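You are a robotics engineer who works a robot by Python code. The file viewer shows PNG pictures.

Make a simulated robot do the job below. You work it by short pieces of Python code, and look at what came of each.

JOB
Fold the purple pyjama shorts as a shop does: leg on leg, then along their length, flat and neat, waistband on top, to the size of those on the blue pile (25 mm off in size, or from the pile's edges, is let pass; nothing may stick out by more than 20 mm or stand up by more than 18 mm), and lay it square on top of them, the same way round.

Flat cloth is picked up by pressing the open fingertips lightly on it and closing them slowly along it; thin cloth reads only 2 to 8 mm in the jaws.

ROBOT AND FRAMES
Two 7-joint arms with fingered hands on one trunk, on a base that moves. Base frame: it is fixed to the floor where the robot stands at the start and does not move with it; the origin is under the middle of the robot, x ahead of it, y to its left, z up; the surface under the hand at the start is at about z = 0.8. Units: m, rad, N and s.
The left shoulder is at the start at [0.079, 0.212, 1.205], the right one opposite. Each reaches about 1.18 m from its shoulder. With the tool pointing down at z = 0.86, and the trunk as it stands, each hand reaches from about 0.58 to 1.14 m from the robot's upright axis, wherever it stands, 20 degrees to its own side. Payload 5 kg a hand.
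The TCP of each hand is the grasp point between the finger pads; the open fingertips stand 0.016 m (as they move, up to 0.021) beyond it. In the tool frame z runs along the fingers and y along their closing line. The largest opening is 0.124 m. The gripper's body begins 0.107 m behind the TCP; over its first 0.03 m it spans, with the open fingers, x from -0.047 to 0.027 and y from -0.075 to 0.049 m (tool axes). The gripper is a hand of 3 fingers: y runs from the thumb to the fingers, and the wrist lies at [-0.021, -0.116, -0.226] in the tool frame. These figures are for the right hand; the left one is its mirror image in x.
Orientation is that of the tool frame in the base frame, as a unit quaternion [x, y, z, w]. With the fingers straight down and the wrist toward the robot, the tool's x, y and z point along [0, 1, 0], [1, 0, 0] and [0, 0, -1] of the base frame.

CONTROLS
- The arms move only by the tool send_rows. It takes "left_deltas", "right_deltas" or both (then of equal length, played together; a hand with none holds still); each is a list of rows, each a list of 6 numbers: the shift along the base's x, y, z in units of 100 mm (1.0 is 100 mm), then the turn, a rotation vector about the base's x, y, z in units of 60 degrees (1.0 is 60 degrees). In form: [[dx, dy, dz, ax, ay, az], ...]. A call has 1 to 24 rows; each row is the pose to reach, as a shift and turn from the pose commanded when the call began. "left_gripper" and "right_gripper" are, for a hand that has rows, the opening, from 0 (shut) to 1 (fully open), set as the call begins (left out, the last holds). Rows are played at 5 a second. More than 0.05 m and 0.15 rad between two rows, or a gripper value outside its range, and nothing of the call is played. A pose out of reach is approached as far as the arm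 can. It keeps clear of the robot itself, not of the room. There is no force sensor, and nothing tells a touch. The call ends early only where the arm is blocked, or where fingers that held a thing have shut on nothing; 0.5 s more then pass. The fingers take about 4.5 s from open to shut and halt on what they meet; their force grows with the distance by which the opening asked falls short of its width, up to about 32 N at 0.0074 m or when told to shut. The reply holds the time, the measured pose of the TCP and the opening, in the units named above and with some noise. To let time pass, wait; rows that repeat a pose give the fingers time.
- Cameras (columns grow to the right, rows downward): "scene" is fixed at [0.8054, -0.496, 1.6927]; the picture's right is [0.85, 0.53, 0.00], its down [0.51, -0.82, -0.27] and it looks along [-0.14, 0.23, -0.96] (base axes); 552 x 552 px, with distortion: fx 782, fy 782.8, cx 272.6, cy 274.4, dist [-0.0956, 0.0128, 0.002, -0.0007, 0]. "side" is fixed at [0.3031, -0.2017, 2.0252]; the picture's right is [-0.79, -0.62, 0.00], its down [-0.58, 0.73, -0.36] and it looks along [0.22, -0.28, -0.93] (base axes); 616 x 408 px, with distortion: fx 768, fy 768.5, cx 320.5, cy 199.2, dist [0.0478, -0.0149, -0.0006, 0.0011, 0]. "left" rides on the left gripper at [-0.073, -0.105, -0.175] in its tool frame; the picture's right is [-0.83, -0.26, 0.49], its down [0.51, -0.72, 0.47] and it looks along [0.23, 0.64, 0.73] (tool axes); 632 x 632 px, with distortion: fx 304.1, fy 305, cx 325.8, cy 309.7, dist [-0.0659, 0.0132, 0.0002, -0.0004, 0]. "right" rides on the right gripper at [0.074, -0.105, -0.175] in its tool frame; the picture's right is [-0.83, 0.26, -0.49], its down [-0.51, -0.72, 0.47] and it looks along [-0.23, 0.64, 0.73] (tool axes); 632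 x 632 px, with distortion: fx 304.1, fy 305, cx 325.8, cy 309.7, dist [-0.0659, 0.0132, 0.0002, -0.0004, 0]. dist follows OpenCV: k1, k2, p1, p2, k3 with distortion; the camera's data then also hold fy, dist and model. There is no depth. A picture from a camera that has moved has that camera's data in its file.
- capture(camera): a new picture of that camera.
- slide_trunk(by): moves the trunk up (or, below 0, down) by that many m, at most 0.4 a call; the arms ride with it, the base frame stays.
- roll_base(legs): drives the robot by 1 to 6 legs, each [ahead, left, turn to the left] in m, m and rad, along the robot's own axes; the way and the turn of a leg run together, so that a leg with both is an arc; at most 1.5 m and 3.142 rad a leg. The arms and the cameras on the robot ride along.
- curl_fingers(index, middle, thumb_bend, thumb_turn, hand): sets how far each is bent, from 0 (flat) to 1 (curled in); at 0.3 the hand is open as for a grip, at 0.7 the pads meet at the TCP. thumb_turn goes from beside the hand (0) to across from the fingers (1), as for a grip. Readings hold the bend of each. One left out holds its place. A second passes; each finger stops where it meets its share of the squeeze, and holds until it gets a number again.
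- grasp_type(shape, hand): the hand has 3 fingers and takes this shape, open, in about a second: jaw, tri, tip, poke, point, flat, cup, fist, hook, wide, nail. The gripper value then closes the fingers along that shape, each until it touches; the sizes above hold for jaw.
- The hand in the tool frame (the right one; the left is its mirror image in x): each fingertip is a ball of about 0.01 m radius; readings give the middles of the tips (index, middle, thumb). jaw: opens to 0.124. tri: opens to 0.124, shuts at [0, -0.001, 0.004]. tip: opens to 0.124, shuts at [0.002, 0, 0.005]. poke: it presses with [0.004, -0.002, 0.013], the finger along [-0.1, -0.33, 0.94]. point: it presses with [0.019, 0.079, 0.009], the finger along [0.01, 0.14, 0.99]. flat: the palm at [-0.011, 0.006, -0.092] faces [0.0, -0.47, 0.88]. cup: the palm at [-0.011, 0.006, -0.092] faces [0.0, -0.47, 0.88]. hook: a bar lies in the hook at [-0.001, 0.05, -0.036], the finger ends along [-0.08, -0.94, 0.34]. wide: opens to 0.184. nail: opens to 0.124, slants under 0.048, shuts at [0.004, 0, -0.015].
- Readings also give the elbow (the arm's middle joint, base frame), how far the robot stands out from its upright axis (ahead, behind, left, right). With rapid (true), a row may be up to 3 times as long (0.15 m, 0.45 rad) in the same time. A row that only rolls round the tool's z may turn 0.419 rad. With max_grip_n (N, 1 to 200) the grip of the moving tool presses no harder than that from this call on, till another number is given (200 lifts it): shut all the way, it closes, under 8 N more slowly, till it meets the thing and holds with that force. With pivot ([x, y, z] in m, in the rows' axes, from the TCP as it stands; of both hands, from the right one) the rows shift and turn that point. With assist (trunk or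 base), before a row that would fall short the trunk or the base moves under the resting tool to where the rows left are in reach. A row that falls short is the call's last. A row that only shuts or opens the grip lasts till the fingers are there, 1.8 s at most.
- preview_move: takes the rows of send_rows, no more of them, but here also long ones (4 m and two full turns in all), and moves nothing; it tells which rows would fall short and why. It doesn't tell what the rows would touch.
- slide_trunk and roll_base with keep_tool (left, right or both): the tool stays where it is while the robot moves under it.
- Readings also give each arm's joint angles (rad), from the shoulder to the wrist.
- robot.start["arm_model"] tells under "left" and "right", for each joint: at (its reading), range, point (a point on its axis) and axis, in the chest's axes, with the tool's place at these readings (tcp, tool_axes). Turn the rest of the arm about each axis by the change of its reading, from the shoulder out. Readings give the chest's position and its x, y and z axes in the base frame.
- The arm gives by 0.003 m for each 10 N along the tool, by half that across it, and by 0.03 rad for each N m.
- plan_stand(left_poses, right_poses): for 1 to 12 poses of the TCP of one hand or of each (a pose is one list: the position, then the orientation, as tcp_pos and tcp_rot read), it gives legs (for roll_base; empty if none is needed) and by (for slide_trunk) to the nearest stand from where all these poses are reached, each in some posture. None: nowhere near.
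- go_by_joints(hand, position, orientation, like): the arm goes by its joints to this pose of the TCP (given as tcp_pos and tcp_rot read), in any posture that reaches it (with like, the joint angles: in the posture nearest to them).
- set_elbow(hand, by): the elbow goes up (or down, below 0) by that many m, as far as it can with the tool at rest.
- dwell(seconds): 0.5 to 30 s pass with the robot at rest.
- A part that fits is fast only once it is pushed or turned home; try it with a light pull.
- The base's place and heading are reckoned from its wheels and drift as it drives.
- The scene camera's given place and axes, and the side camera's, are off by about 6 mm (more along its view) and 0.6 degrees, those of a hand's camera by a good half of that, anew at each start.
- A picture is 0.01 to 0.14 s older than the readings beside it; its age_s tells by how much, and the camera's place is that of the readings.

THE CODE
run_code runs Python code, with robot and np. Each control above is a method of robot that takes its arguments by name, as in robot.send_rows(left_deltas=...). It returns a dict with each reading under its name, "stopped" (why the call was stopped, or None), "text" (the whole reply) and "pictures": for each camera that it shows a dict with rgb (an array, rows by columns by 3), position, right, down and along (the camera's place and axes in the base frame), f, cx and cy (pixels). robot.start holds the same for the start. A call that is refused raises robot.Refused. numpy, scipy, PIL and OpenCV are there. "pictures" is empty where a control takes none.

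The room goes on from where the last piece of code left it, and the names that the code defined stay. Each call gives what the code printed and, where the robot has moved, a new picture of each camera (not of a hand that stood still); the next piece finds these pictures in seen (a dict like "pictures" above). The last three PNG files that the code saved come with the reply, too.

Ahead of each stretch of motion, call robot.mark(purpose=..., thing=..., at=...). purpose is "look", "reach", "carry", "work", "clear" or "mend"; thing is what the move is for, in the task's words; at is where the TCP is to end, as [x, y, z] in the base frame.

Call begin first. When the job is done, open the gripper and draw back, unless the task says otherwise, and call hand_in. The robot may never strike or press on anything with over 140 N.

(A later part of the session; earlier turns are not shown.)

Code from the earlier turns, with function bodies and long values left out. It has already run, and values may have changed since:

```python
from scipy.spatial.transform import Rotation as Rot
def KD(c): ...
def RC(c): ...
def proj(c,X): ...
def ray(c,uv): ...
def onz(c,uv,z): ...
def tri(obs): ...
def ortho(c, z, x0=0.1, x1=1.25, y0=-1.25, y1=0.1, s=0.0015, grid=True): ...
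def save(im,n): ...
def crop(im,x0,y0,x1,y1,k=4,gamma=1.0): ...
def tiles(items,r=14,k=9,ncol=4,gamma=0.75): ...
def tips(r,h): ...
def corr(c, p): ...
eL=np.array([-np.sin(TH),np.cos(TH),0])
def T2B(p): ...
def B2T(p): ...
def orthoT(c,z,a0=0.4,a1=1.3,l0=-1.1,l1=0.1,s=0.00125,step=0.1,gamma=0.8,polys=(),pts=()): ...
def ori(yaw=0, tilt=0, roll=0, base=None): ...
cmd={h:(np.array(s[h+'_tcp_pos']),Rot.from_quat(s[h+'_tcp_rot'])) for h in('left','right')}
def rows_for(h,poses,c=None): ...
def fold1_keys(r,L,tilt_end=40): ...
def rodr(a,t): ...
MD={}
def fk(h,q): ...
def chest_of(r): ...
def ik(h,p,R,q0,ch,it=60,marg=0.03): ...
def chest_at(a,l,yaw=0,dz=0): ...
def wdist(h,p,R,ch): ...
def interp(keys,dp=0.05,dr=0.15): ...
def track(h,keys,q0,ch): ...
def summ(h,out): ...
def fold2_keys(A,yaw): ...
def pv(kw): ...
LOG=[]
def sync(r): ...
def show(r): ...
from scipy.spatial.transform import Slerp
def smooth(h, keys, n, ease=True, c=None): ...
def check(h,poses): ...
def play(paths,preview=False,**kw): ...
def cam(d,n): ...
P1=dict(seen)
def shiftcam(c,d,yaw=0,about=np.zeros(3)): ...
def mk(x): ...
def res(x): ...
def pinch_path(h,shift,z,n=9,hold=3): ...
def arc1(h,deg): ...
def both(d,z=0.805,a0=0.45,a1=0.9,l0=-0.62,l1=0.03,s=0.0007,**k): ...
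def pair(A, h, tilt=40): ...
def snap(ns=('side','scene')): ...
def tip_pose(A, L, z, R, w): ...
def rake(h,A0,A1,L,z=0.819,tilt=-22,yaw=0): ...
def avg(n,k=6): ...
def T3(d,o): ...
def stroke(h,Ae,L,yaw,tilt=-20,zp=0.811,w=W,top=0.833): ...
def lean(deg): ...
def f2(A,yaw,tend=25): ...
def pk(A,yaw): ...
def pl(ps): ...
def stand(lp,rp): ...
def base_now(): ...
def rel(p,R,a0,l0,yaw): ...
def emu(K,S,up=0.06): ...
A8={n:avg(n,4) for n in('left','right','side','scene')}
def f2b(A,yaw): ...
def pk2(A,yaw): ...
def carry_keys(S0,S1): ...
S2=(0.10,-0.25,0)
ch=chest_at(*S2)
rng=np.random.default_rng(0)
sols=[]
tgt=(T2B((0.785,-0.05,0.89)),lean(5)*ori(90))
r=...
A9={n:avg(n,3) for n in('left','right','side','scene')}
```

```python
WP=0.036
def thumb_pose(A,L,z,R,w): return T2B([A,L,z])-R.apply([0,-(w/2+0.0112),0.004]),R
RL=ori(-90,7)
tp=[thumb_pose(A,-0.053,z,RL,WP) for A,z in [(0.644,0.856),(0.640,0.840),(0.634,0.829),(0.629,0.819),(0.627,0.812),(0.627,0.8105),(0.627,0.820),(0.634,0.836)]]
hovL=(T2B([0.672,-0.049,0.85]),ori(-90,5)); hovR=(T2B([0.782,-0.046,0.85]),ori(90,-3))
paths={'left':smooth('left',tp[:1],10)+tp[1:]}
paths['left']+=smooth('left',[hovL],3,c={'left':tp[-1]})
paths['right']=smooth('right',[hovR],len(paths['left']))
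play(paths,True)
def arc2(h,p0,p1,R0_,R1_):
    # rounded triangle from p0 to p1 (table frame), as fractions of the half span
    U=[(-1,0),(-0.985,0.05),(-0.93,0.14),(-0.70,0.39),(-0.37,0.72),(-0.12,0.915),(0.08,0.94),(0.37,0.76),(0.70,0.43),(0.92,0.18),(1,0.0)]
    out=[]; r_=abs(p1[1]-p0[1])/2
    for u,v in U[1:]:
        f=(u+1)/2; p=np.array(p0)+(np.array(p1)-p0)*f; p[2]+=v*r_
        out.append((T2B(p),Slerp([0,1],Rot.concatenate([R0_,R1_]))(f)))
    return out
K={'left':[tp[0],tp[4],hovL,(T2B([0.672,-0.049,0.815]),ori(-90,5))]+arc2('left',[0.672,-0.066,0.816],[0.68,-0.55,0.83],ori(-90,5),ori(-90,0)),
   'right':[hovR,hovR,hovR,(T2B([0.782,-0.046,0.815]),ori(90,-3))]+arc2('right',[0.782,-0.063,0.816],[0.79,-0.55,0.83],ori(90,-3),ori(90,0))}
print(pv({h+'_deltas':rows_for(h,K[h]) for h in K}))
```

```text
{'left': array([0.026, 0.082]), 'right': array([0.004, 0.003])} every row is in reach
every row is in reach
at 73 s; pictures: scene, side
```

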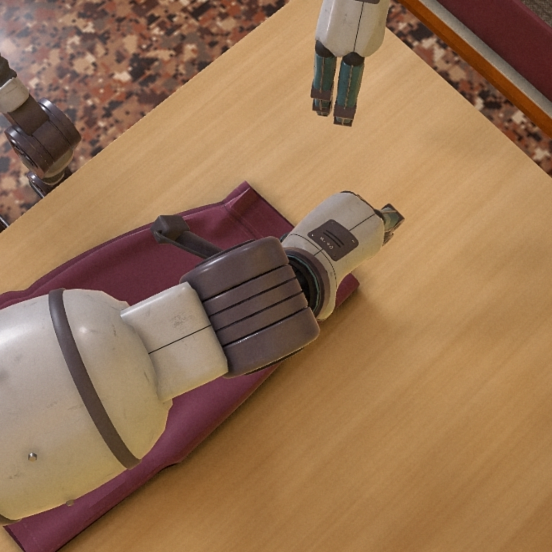

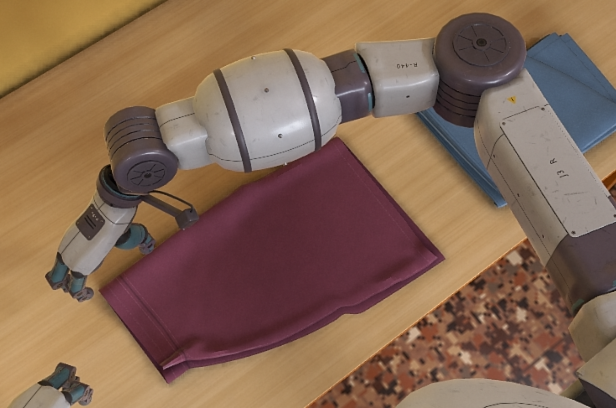

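```python
robot.mark(purpose='mend',thing='upturned waist corner of the purple pyjama shorts',at=list(tp[5][0]))
r=play(paths,left_gripper=0.29,right_gripper=0.29); show(r)
A9={n:avg(n,3) for n in('left','right','side','scene')}
save(np.hstack([orthoT(cam(A9,n),0.803,0.56,0.86,-0.14,0.02,0.0005,0.02,0.6) for n in('left','right','side')]),'o1.png')
```

```text
t 77.4 stopped None base [0.0342, -0.2661, -0.263] chest [0.0904, -0.2828, 1.2151]
left T [ 0.6724 -0.049   0.8501] err mm [ 0.4 -0.   0.1] rot err [-0.22  0.11 -0.01] w 0.0353 bend [0.59, 0.59, 0.58, 1.0]
    tips [[-0.008, 0.027, 0.0041], [0.0163, 0.0268, 0.0055], [0.0008, -0.0289, 0.0038]] q [1.735, 1.176, -1.464, 2.025, 1.939, -0.925, -0.956]
right T [ 0.7822 -0.0466  0.8499] err mm [ 0.2 -0.6 -0.1] rot err [-0.13  0.04  0.01] w 0.0357 bend [0.59, 0.58, 0.59, 1.0]
    tips [[0.0095, 0.0279, 0.0047], [-0.0157, 0.0278, 0.0055], [-0.0002, -0.0297, 0.0037]] q [1.908, 0.29, -1.59, 1.552, 1.602, -0.935, -0.37]
at 77 s; pictures: scene, right, left, side, o1.png
```

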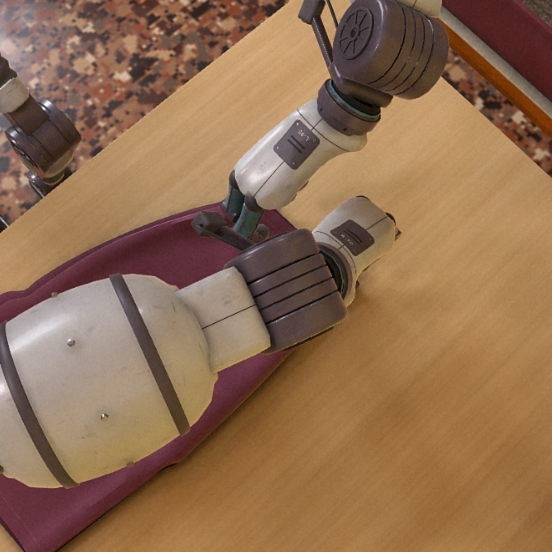

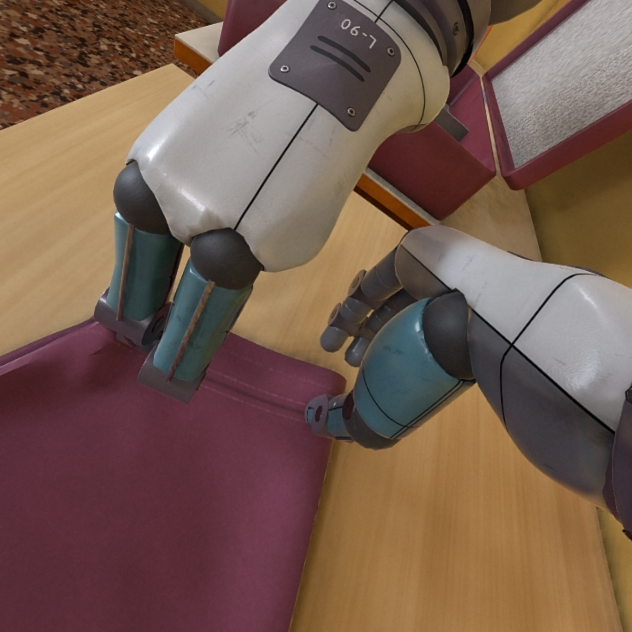

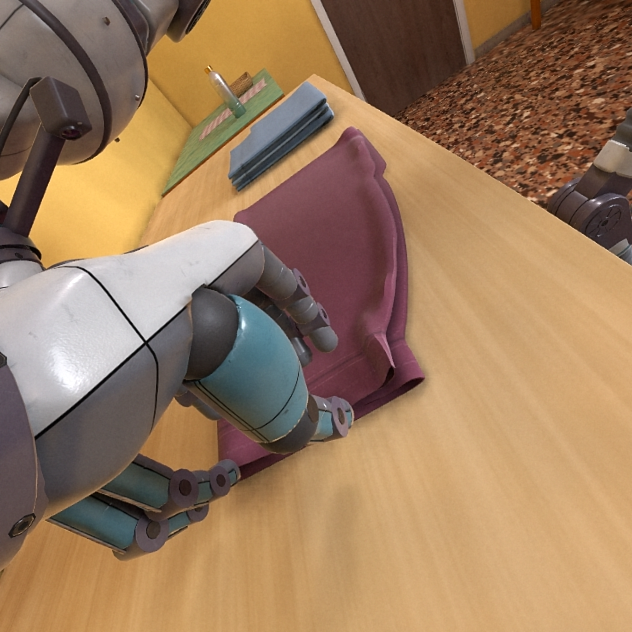

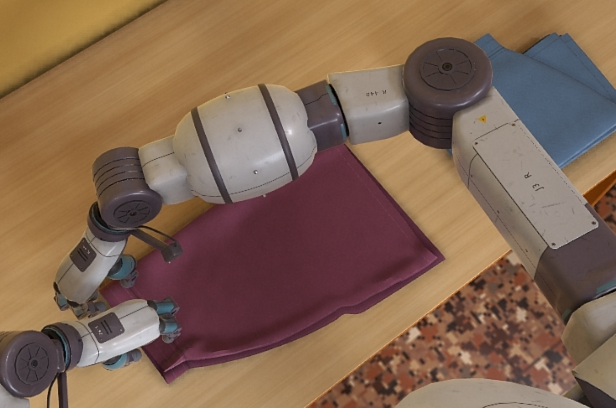

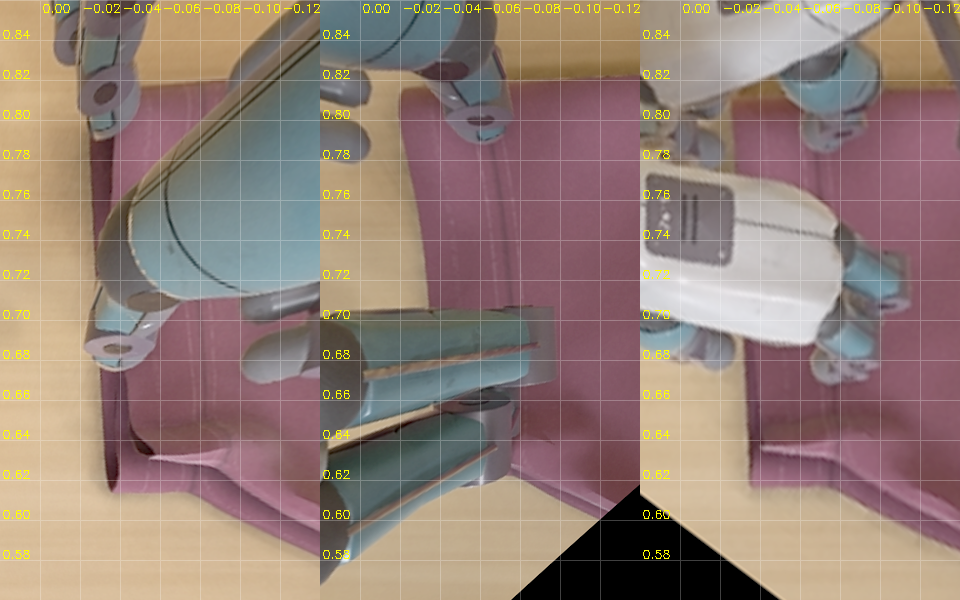

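```python
save(np.vstack([crop(A9['left']['rgb'],320,300,450,410,7,0.55)]),'c1.png')
save(crop(A9['left']['rgb'],215,70,400,230,5,0.7),'c2.png')
```

```text
at 77 s; pictures: c1.png, c2.png
```

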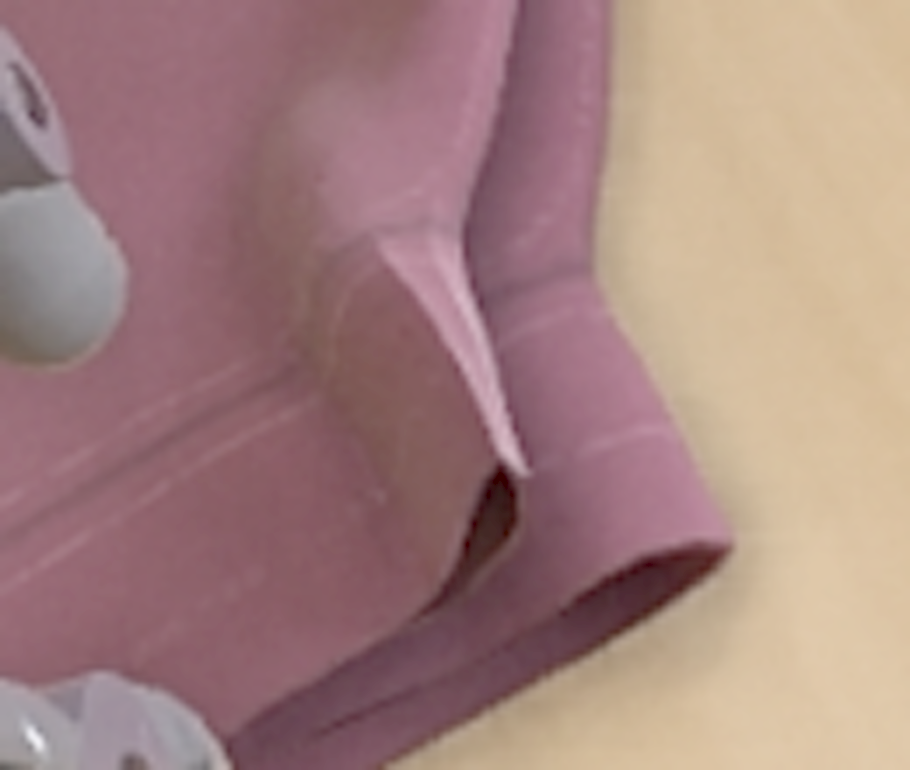

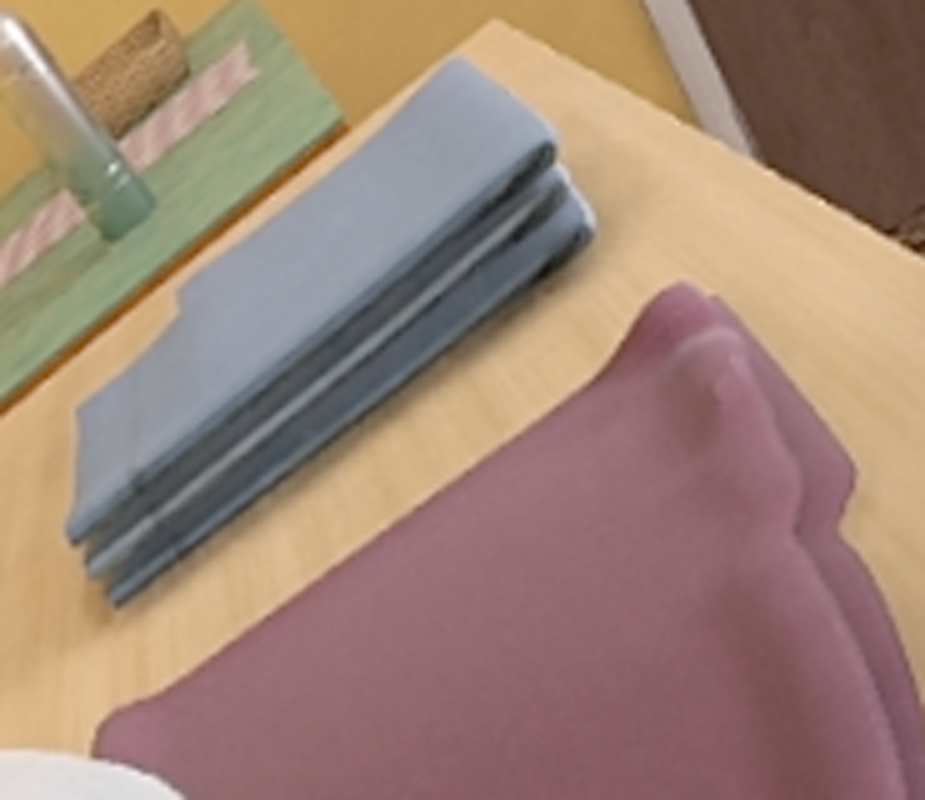

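```python
paths={'left':smooth('left',[(T2B([0.672,-0.048,0.8145]),ori(-90,5))],6),'right':smooth('right',[(T2B([0.782,-0.045,0.8145]),ori(90,-3))],6)}
robot.mark(purpose='reach',thing='waistband of the purple pyjama shorts',at=list(paths['left'][-1][0]))
play(paths,True)
r=play(paths); show(r)
print(B2T(tips(r,'left')),B2T(tips(r,'right')))
```

```text
{'left': array([0.01, 0.  ]), 'right': array([0.01, 0.  ])} every row is in reach
t 78.8 stopped None base [0.0342, -0.2661, -0.263] chest [0.0886, -0.283, 1.215]
left T [ 0.6722 -0.0482  0.8182] err mm [ 0.2 -0.2  3.7] rot err [-0.08 -0.1   0.12] w 0.0361 bend [0.58, 0.59, 0.58, 1.0]
    tips [[-0.008, 0.027, 0.0041], [0.0163, 0.0268, 0.0055], [0.0008, -0.0289, 0.0038]] q [1.682, 1.162, -1.471, 1.998, 1.916, -0.892, -0.991]
right T [ 0.7815 -0.0458  0.8174] err mm [-0.5 -0.8  2.9] rot err [-0.11 -0.07  0.01] w 0.0357 bend [0.59, 0.58, 0.59, 1.0]
    tips [[0.0095, 0.0279, 0.0047], [-0.0157, 0.0278, 0.0055], [-0.0002, -0.0297, 0.0037]] q [1.864, 0.281, -1.6, 1.527, 1.573, -0.913, -0.389]
[[ 0.66421155 -0.07551958  0.81649146]
 [ 0.68851374 -0.07539544  0.81512098]
 [ 0.67290762 -0.01979473  0.81185905]] [[ 0.77198689 -0.01820916  0.81118066]
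 [ 0.79718789 -0.0183462   0.8104184 ]
 [ 0.78169601 -0.07566755  0.81531795]]
at 79 s; pictures: scene, right, left, side
```

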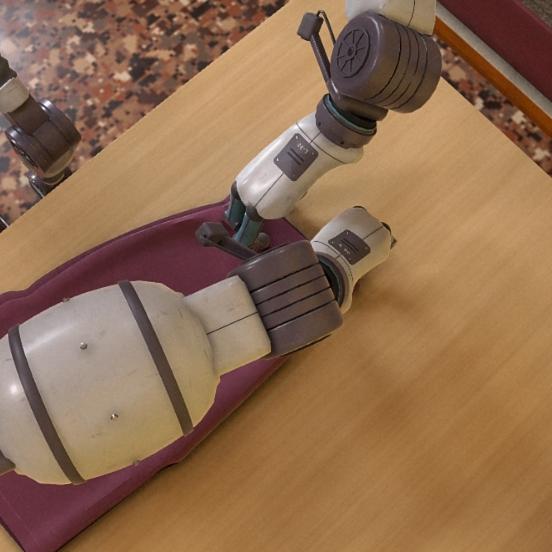

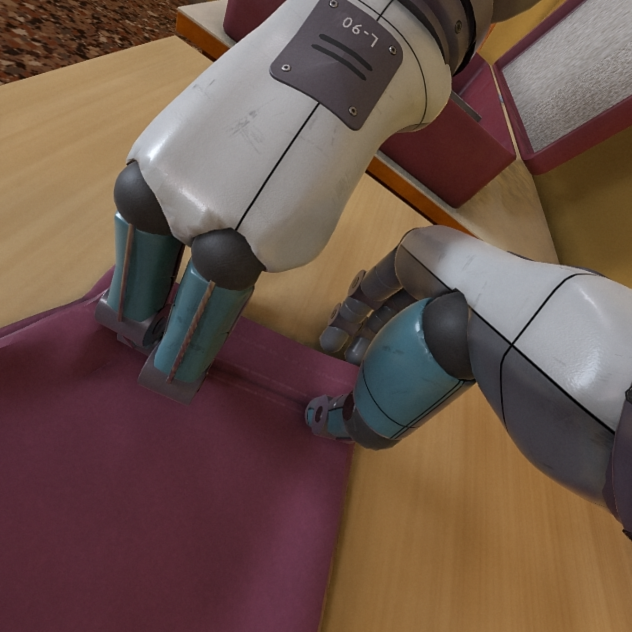

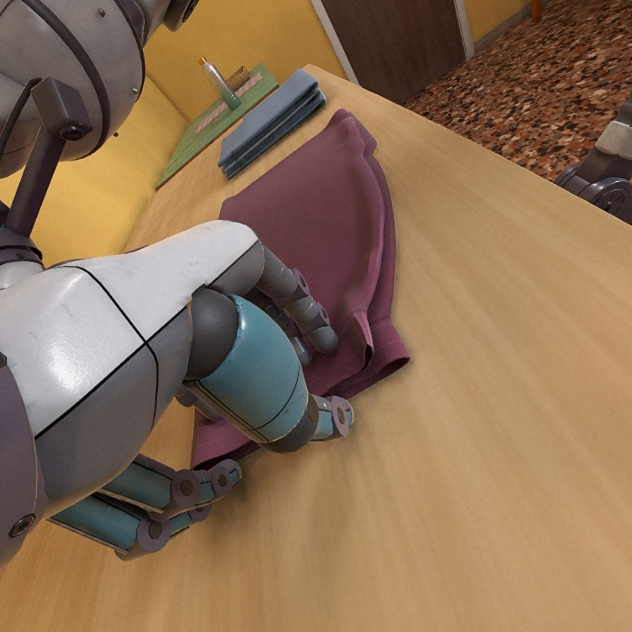

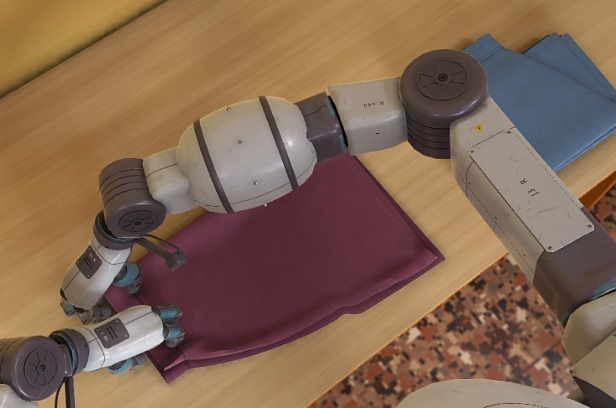

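```python
def pinch2(h,inner,yaw,d0,diff,thumb_out,tmax=14,n=None,hold=3,pre=1):
    # inner: table position of the inner tip centre (commanded); outer tip kept `diff` lower
    n=n or int(np.ceil((d0-0.02)/0.0055)); out=[]
    for i in range(1,n+hold+1):
        d=max(0.02,d0-0.0055*i)
        if thumb_out:
            t=min(tmax,np.degrees(np.arcsin(min(.9,(diff+0.0015)/d)))); R=ori(yaw,t); off=[0,d/2-0.001,0.0052]
        else:
            t=min(tmax,np.degrees(np.arcsin(min(.9,(diff-0.0015)/d)))); R=ori(yaw,-t); off=[0,-d/2-0.001,0.0038]
        out.append((T2B(inner)-R.apply(off),R))
    return out
paths={'left':pinch2('left',[0.672,-0.0753,0.8125],-90,0.056,0.0055,True,n=7),'right':pinch2('right',[0.782,-0.075,0.8125],90,0.0575,0.0055,False,n=7)}
play(paths,True)
robot.mark(purpose='work',thing='waistband of the purple pyjama shorts',at=list(paths['left'][-1][0]))
r=play(paths,left_gripper=0,right_gripper=0); show(r)
A10={n:avg(n,3) for n in('left','right')}
save(np.vstack([crop(A10['left']['rgb'],170,290,450,490,3,0.55),crop(A10['right']['rgb'],120,270,400,470,3,0.55)]),'c1.png')
```

```text
{'left': array([0.003, 0.052]), 'right': array([0.003, 0.037])} every row is in reach
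t 81.2 stopped None base [0.0342, -0.2661, -0.263] chest [0.089, -0.2828, 1.2159]
left T [ 0.6733 -0.0647  0.8193] err mm [1.3 0.6 3.9] rot err [ 0.23 -0.12 -0.08] w 0.0 bend [0.7, 0.71, 0.7, 1.0]
    tips [[-0.0075, 0.0041, 0.0044], [0.014, 0.0037, 0.0052], [0.0024, -0.0107, 0.0038]] q [1.599, 1.168, -1.415, 1.967, 2.089, -0.833, -1.161]
right T [ 0.7803 -0.0634  0.8172] err mm [-1.7  0.   3.2] rot err [ 0.41  0.01 -0.06] w 0.0 bend [0.7, 0.7, 0.7, 1.0]
    tips [[0.005, 0.01, 0.0047], [-0.0158, 0.0072, 0.0044], [-0.0014, -0.0107, 0.0037]] q [1.92, 0.251, -1.655, 1.513, 1.562, -1.007, -0.339]
at 81 s; pictures: scene, right, left, side, c1.png
```

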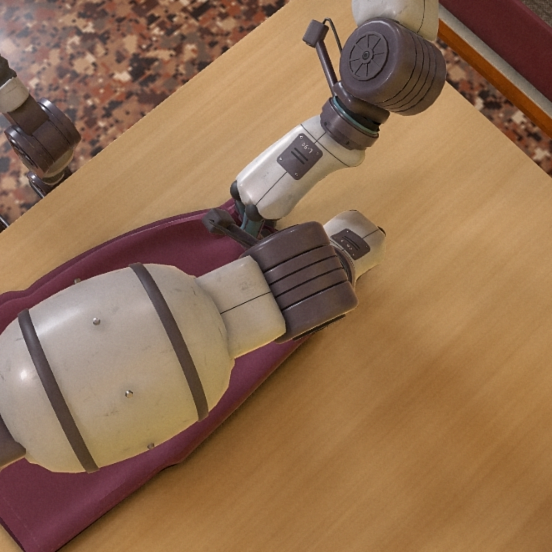

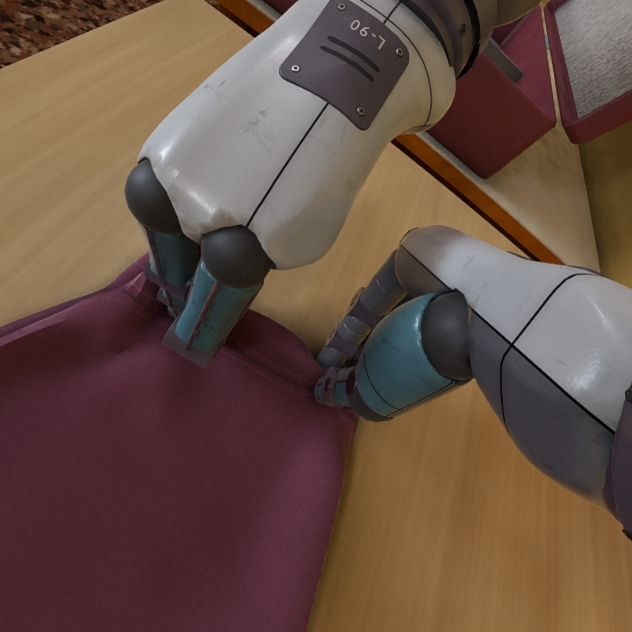

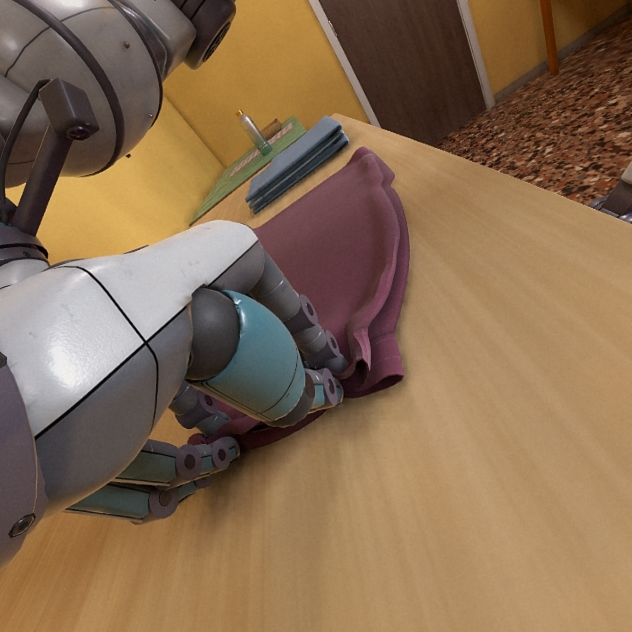

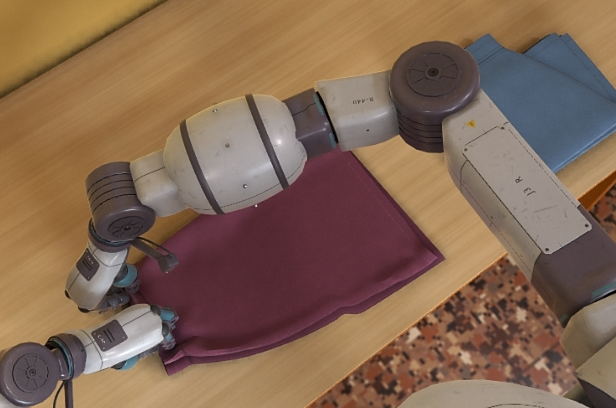

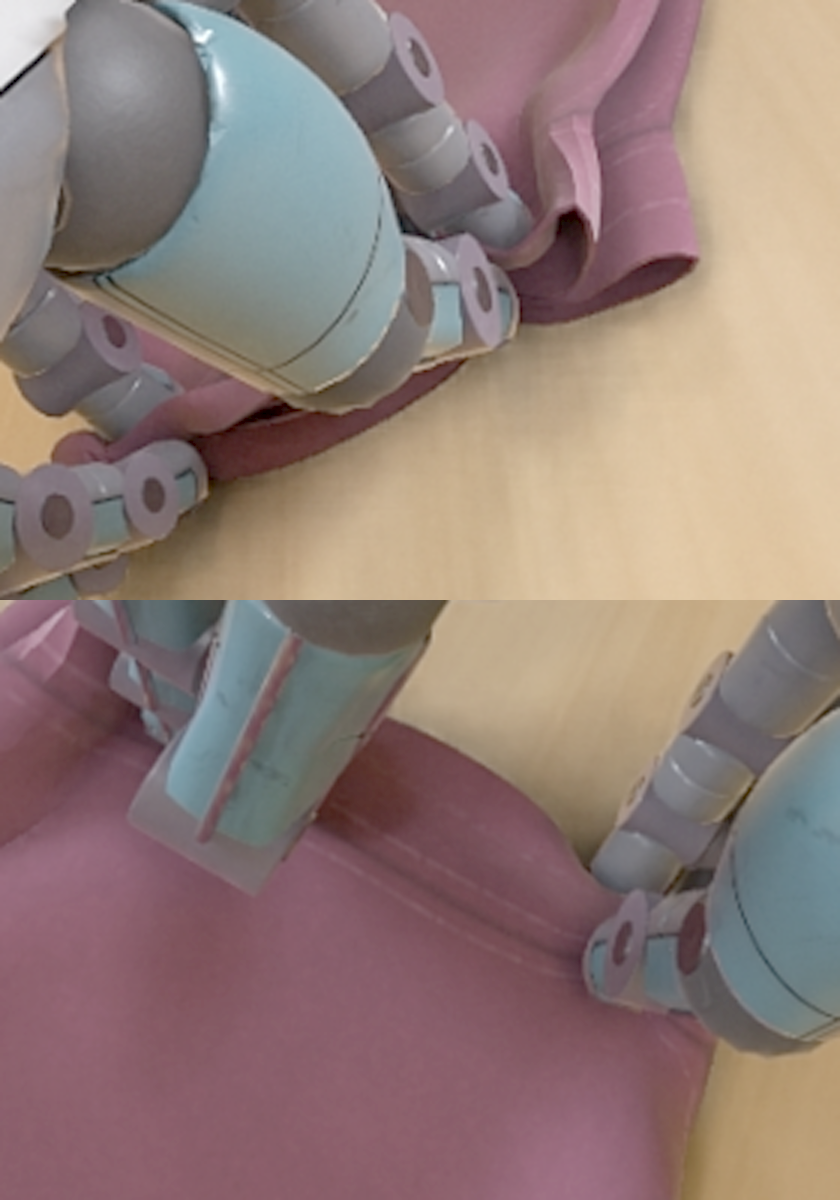

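```python
G2={h:(B2T(cmd[h][0]),cmd[h][1]) for h in cmd}
END={'left':([0.683,-0.552,0.828],ori(-90,0)),'right':([0.792,-0.547,0.828],ori(90,0))}
ARC={h:arc2(h,G2[h][0]+[0,0,0.003],END[h][0],G2[h][1],END[h][1]) for h in cmd}
print([np.round(B2T(p),3) for p,_ in ARC['left']])
paths={h:smooth(h,ARC[h][:3],8) for h in cmd}
play(paths,True)
robot.mark(purpose='work',thing='fold the purple pyjama shorts along their length',at=list(paths['left'][-1][0]))
r=play(paths); show(r)
```

```text
[array([ 0.672, -0.069,  0.831]), array([ 0.672, -0.082,  0.853]), array([ 0.674, -0.138,  0.915]), array([ 0.675, -0.219,  0.997]), array([ 0.677, -0.279,  1.045]), array([ 0.678, -0.328,  1.052]), array([ 0.68 , -0.399,  1.01 ]), array([ 0.681, -0.479,  0.931]), array([ 0.683, -0.533,  0.871]), array([ 0.683, -0.552,  0.828])]
{'left': array([0.022, 0.007]), 'right': array([0.022, 0.006])} every row is in reach
t 86.9 stopped None base [0.0342, -0.2661, -0.263] chest [0.0899, -0.2831, 1.2156]
left T [ 0.6747 -0.1388  0.9154] err mm [ 1.1 -0.5  0.7] rot err [-0.01 -0.1  -0.05] w 0.0 bend [0.7, 0.71, 0.7, 1.0]
    tips [[-0.0075, 0.0041, 0.0044], [0.0138, 0.0052, 0.0057], [0.0024, -0.0107, 0.0038]] q [1.789, 1.08, -1.426, 2.077, 1.972, -0.862, -0.819]
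right T [ 0.7826 -0.1367  0.9123] err mm [-0.9 -0.7 -0.7] rot err [ 0.08 -0.06 -0.27] w 0.0 bend [0.69, 0.7, 0.7, 1.0]
    tips [[0.005, 0.01, 0.0047], [-0.0158, 0.0072, 0.0044], [-0.0015, -0.0101, 0.0037]] q [2.007, 0.419, -1.574, 1.665, 1.655, -1.091, -0.356]
at 87 s; pictures: scene, right, left, side
```

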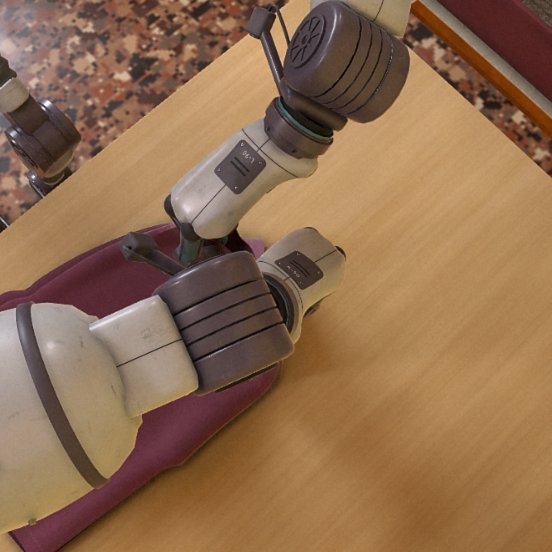

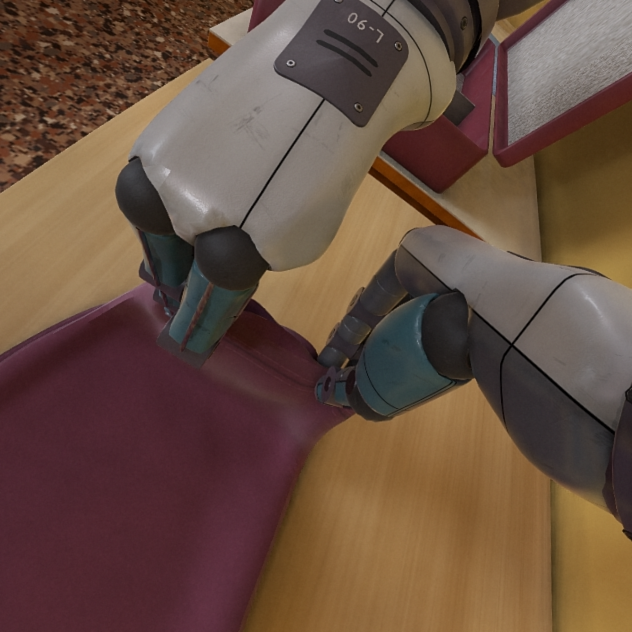

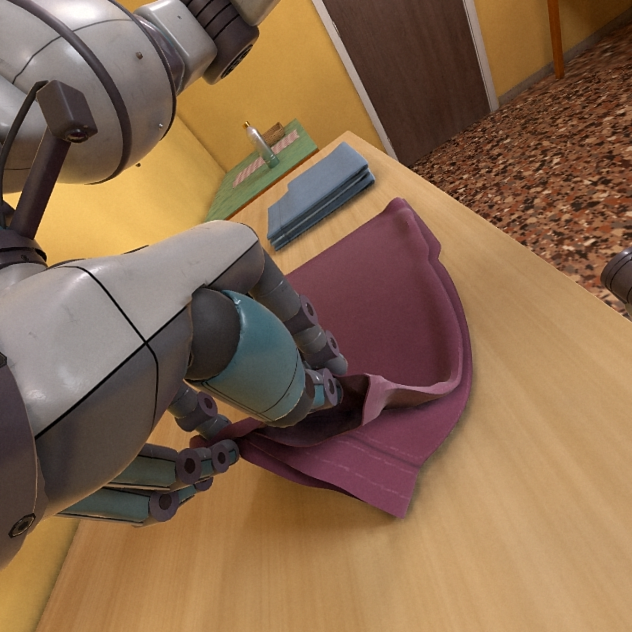

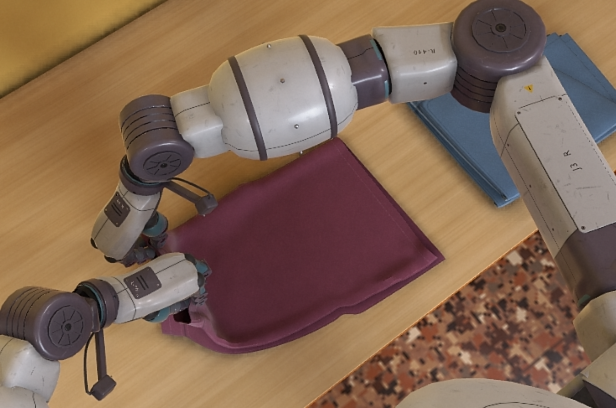

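```python
A11={n:avg(n,3) for n in('left','right','side','scene')}
save(crop(A11['left']['rgb'],170,330,480,530,4,0.5),'c1.png')
save(np.hstack([crop(A11['side']['rgb'],130,220,260,370,5,0.5),crop(A11['right']['rgb'],230,260,380,448,4,0.5)[:750]]),'c2.png')
print('low corner',T3(A11,[('left',(403,518)),('side',(161,331))]))
```

```text
low corner (array([ 0.6895, -0.0712,  0.7985]), [[np.float64(-5.0), np.float64(2.1)], [np.float64(1.7), np.float64(2.0)]])
at 91 s; pictures: c1.png, c2.png
```

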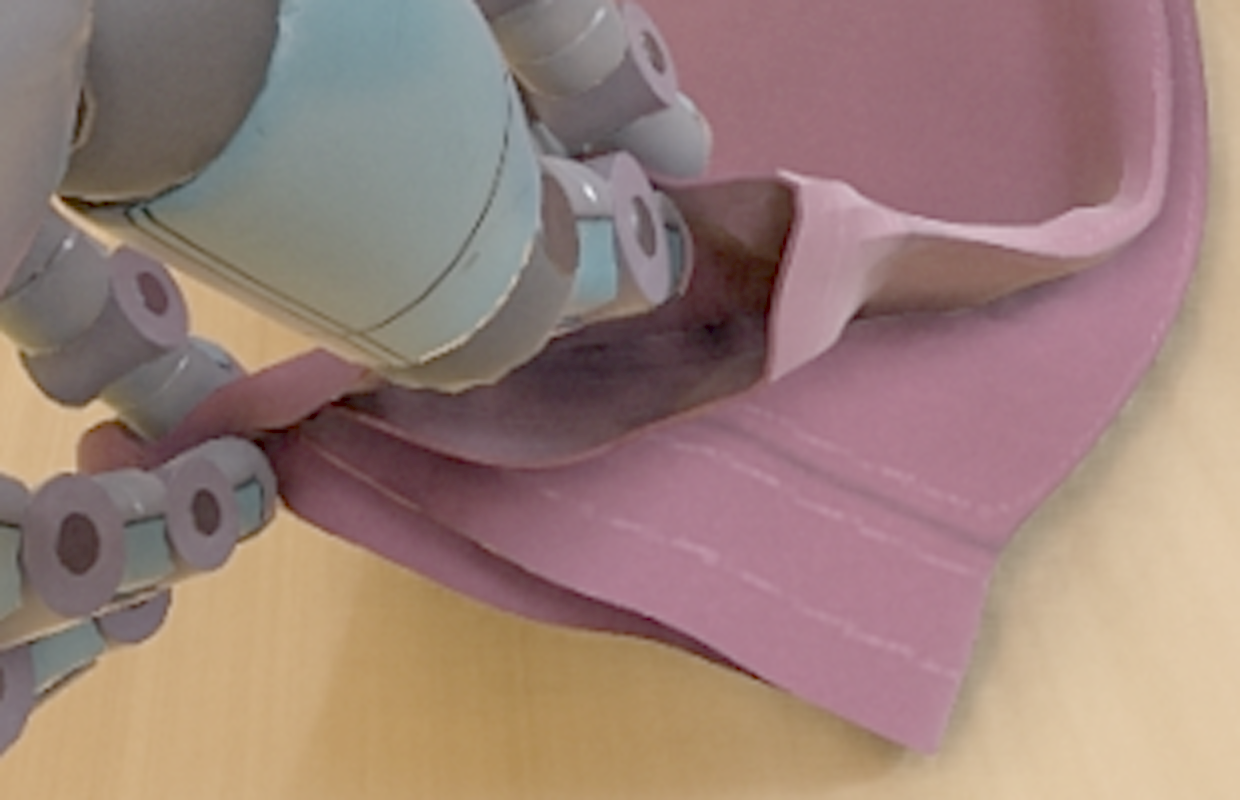

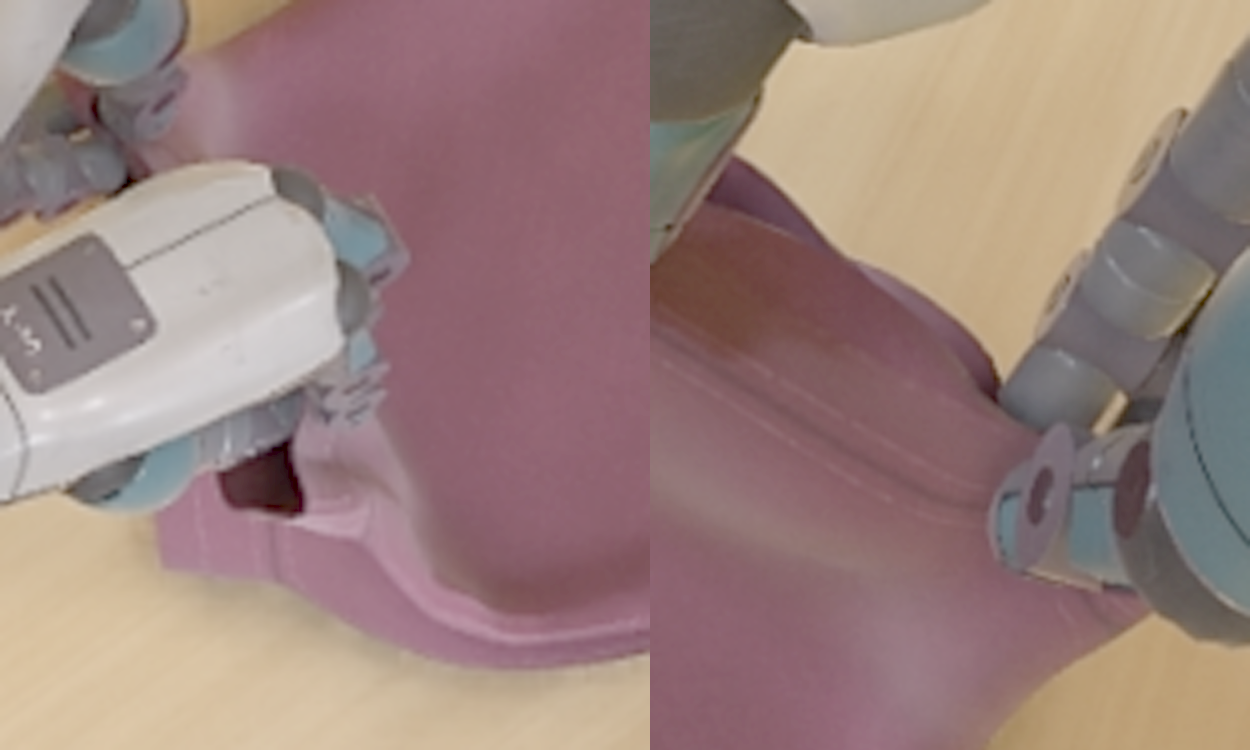

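```python
for nm,o in [('box bottom corner',[(A9,'right',(441,220)),(A10,'right',(485,178)),(A11,'right',(439,192))]),('side table corner',[(A9,'right',(174,36)),(A11,'right',(208,36))]),
  ('lid corner',[(A9,'right',(513,190)),(A10,'right',(573,144)),(A11,'right',(499,166))])]:
    X,e=tri([(cam(d,c),uv) for d,c,uv in o]); print(nm,np.round(B2T(X),3),e)
print([np.round(B2T(onz(cam(P1,'left'),uv,z)),3) for uv in [(80,501),(146,505),(140,630)] for z in (0.8,0.9)])
save(np.hstack([P1['left']['rgb'][380:,:300],A8['left']['rgb'][380:,:300],A8['right']['rgb'][:252,:400]]),'c1.png')
```

```text
box bottom corner [0.903 0.325 0.804] [array([-0.2, -0.2]), array([ 0.2, -0.3]), array([0.1, 0.4])]
side table corner [0.46 0.26 0.82] [array([-1.9,  0.6]), array([ 1.6, -0.6])]
lid corner [0.933 0.308 0.911] [array([-1.1, -0.1]), array([ 1. , -1.3]), array([0.3, 1. ])]
[array([0.969, 0.567, 0.8  ]), array([0.908, 0.363, 0.9  ]), array([0.898, 0.34 , 0.8  ]), array([0.856, 0.194, 0.9  ]), array([0.732, 0.329, 0.8  ]), array([0.733, 0.186, 0.9  ])]
at 91 s; pictures: c1.png
```

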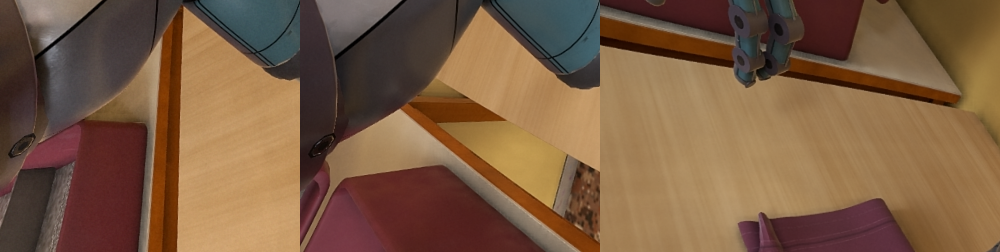

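```python
robot.mark(purpose='mend',thing='waistband of the purple pyjama shorts, lower layers dropped',at=list(T2B([0.683,-0.075,0.843])))
paths={'left':smooth('left',[(T2B([0.683,-0.075,0.843]),ori(-90,25))],7),'right':smooth('right',[(T2B([0.782,-0.092,0.882]),ori(90,-8))],7)}
play(paths,True)
r=play(paths)
p,R=cmd['left']
paths={'left':smooth('left',[(T2B([0.683,-0.066,0.848]),ori(-90,28)),(T2B([0.683,-0.02,0.853]),ori(-90,38)),(T2B([0.683,-0.005,0.848]),ori(-90,42))],11)}
play(paths,True)
r=play(paths,left_gripper=0.42); show(r)
A12={n:avg(n,3) for n in('left','right','side','scene')}
save(crop(A12['left']['rgb'],150,270,480,500,3,0.5),'c1.png')
```

```text
{'left': array([0.02 , 0.048]), 'right': array([0.011, 0.007])} every row is in reach
{'left': array([0.01 , 0.034])} every row is in reach
t 95.0 stopped None base [0.0342, -0.2661, -0.263] chest [0.0899, -0.2829, 1.2154]
left T [ 0.6833 -0.005   0.8483] err mm [0.3 0.  0.3] rot err [-0.    0.08  0.12] w 0.0524 bend [0.53, 0.53, 0.53, 1.0]
    tips [[-0.008, 0.0359, 0.0048], [0.0154, 0.0362, 0.0051], [0.001, -0.0367, 0.0042]] q [1.232, 1.218, -1.084, 1.74, 2.745, -1.047, -1.775]
right T [ 0.7817 -0.0928  0.8813] err mm [-0.3 -0.8 -0.7] rot err [ 0.12  0.09 -0.14] w 0.0 bend [0.69, 0.7, 0.7, 1.0]
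    tips [[0.0047, 0.0115, 0.0047], [-0.0158, 0.0072, 0.0044], [-0.0011, -0.0097, 0.0036]] q [1.969, 0.347, -1.592, 1.609, 1.623, -1.031, -0.347]
at 95 s; pictures: scene, right, left, side, c1.png
```

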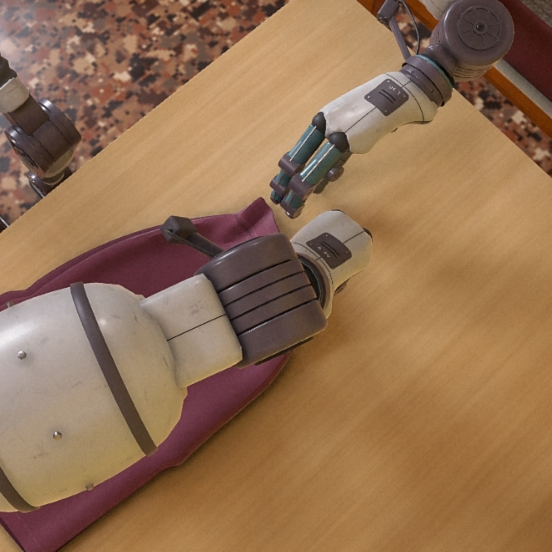

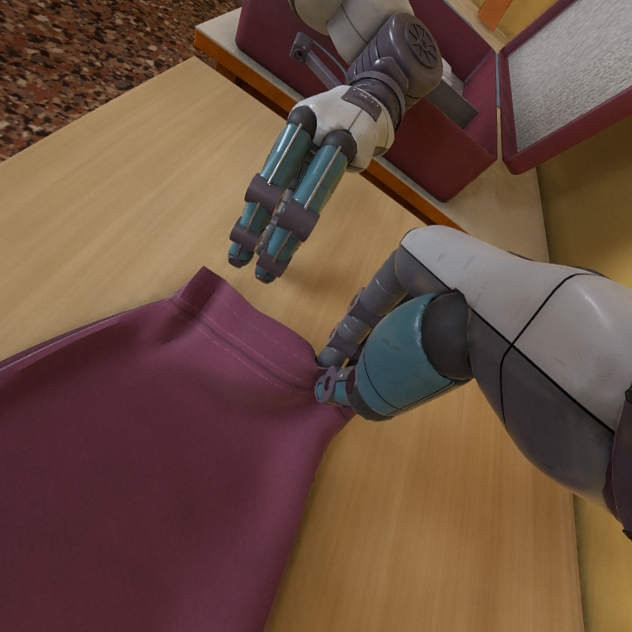

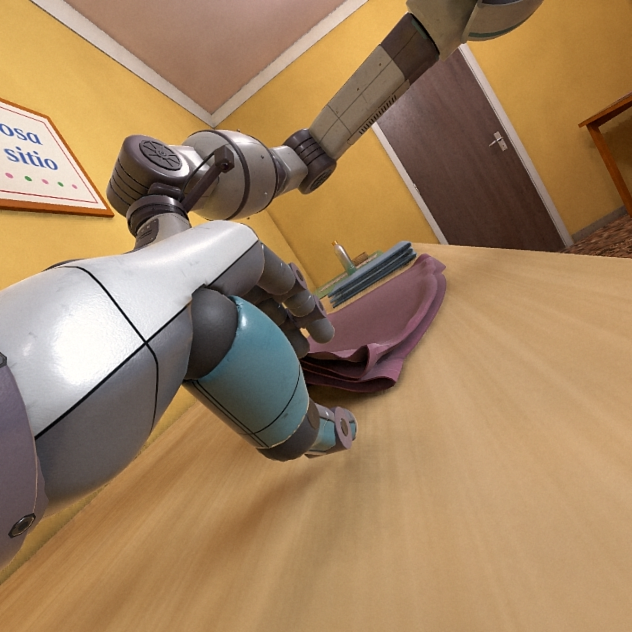

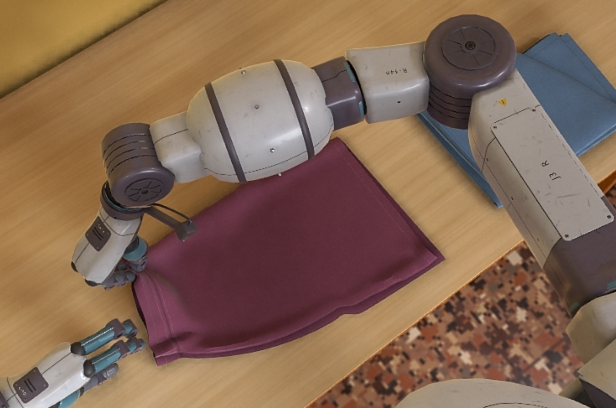

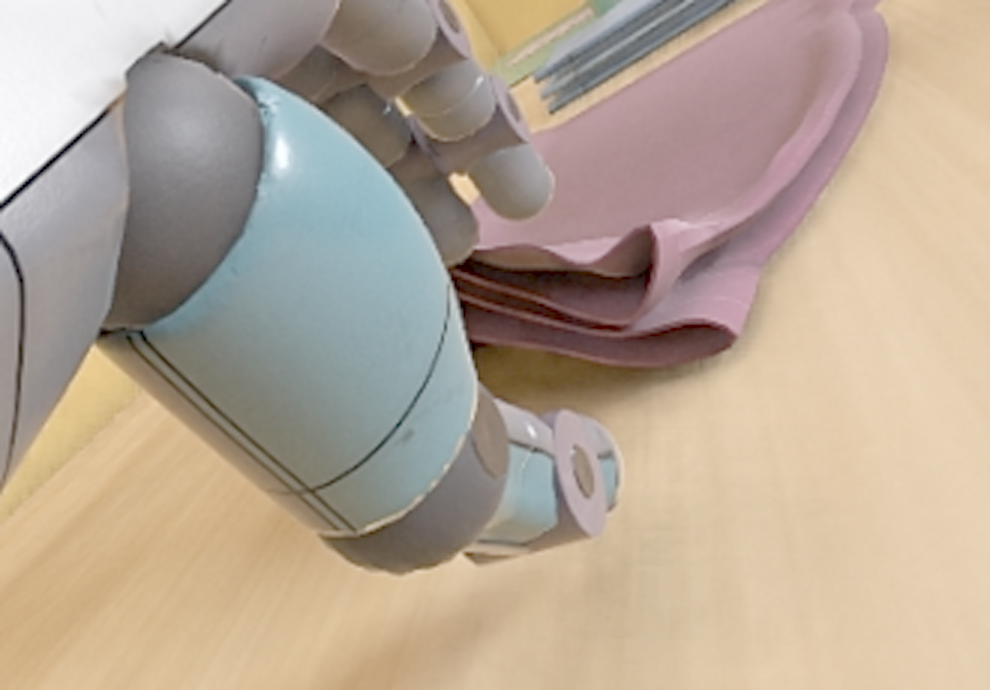

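```python
print('low corner',T3(A12,[('left',(395.5,383)),('side',(157.5,365))]))
print('up corner',T3(A12,[('left',(368,345)),('right',(205,266)),('scene',(262,197))]))
def onL(c,uv,L):
    d=B2T(ray(c,uv)); p=B2T(c['position']); return p+d*(L-p[1])/d[1]
cl=cam(A12,'left')
for L in (-0.045,-0.055):
    print(L,'bottom',[np.round(onL(cl,uv,L),3) for uv in [(395,383),(370,392),(337,387.3),(310,384.3)]],'top',[np.round(onL(cl,uv,L),3) for uv in [(366,345),(346,357),(325,352),(305,353)]])
print(B2T(tips(r,'left')))
save(orthoT(cam(A12,'side'),0.82,0.56,0.86,-0.25,0.05,0.0005,0.02,0.6),'o1.png')
```

```text
low corner (array([ 0.6494, -0.0378,  0.8023]), [[np.float64(-1.5), np.float64(0.4)], [np.float64(0.5), np.float64(0.6)]])
up corner (array([ 0.6572, -0.0455,  0.8368]), [[np.float64(-4.5), np.float64(4.1)], [np.float64(-3.7), np.float64(-3.5)], [np.float64(-1.5), np.float64(0.4)]])
-0.045 bottom [array([ 0.65 , -0.045,  0.799]), array([ 0.672, -0.045,  0.802]), array([ 0.694, -0.045,  0.819]), array([ 0.713, -0.045,  0.832])] top [array([ 0.654, -0.045,  0.839]), array([ 0.673, -0.045,  0.838]), array([ 0.686, -0.045,  0.85 ]), array([ 0.701, -0.045,  0.858])]
-0.055 bottom [array([ 0.652, -0.055,  0.794]), array([ 0.675, -0.055,  0.797]), array([ 0.698, -0.055,  0.815]), array([ 0.717, -0.055,  0.829])] top [array([ 0.655, -0.055,  0.836]), array([ 0.676, -0.055,  0.835]), array([ 0.689, -0.055,  0.848]), array([ 0.705, -0.055,  0.856])]
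[[ 0.67542094 -0.03486994  0.86876812]
 [ 0.69882171 -0.03524505  0.86871151]
 [ 0.68423727  0.01949956  0.82061888]]
at 95 s; pictures: o1.png
```

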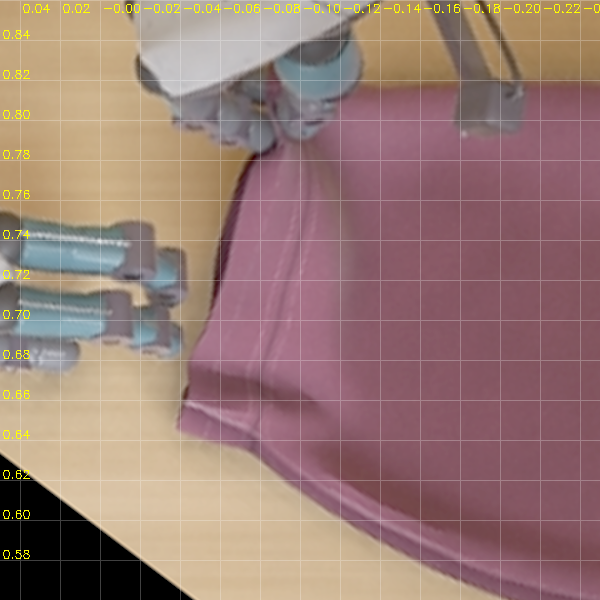

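```python
WL=0.052
def RLr(yaw,tilt,rho): return Rot.from_rotvec(-eL*np.radians(rho))*ori(yaw,tilt)
for yaw,tilt,rho in [(-90,35,22),(-85,35,15),(-90,38,10)]:
    Rr=RLr(yaw,tilt,rho)
    ks=[thumb_pose(0.706,-0.01,0.814,Rr,WL),thumb_pose(0.707,-0.071,0.814,Rr,WL),thumb_pose(0.695,-0.087,0.84,Rr,0.0)]
    p,R=ks[1]
    print(yaw,tilt,rho,pv({'left_deltas':rows_for('left',ks)}),'cam',np.round(B2T(p+R.apply([-0.073,-0.105,-0.175])),3),'wrist',np.round(B2T(p+R.apply([0.021,-0.116,-0.226])),3),'body',np.round(B2T(p+R.apply([-0.027,-0.075,-0.107])),3))
```

```text
-90 35 22 every row is in reach cam [0.599 0.087 0.887] wrist [0.673 0.125 0.955] body [0.656 0.024 0.868]
-85 35 15 every row is in reach cam [0.596 0.08  0.896] wrist [0.674 0.127 0.953] body [0.655 0.021 0.872]
-90 38 10 every row is in reach cam [0.618 0.093 0.899] wrist [0.705 0.133 0.948] body [0.669 0.027 0.873]
at 95 s; pictures: scene, side
```

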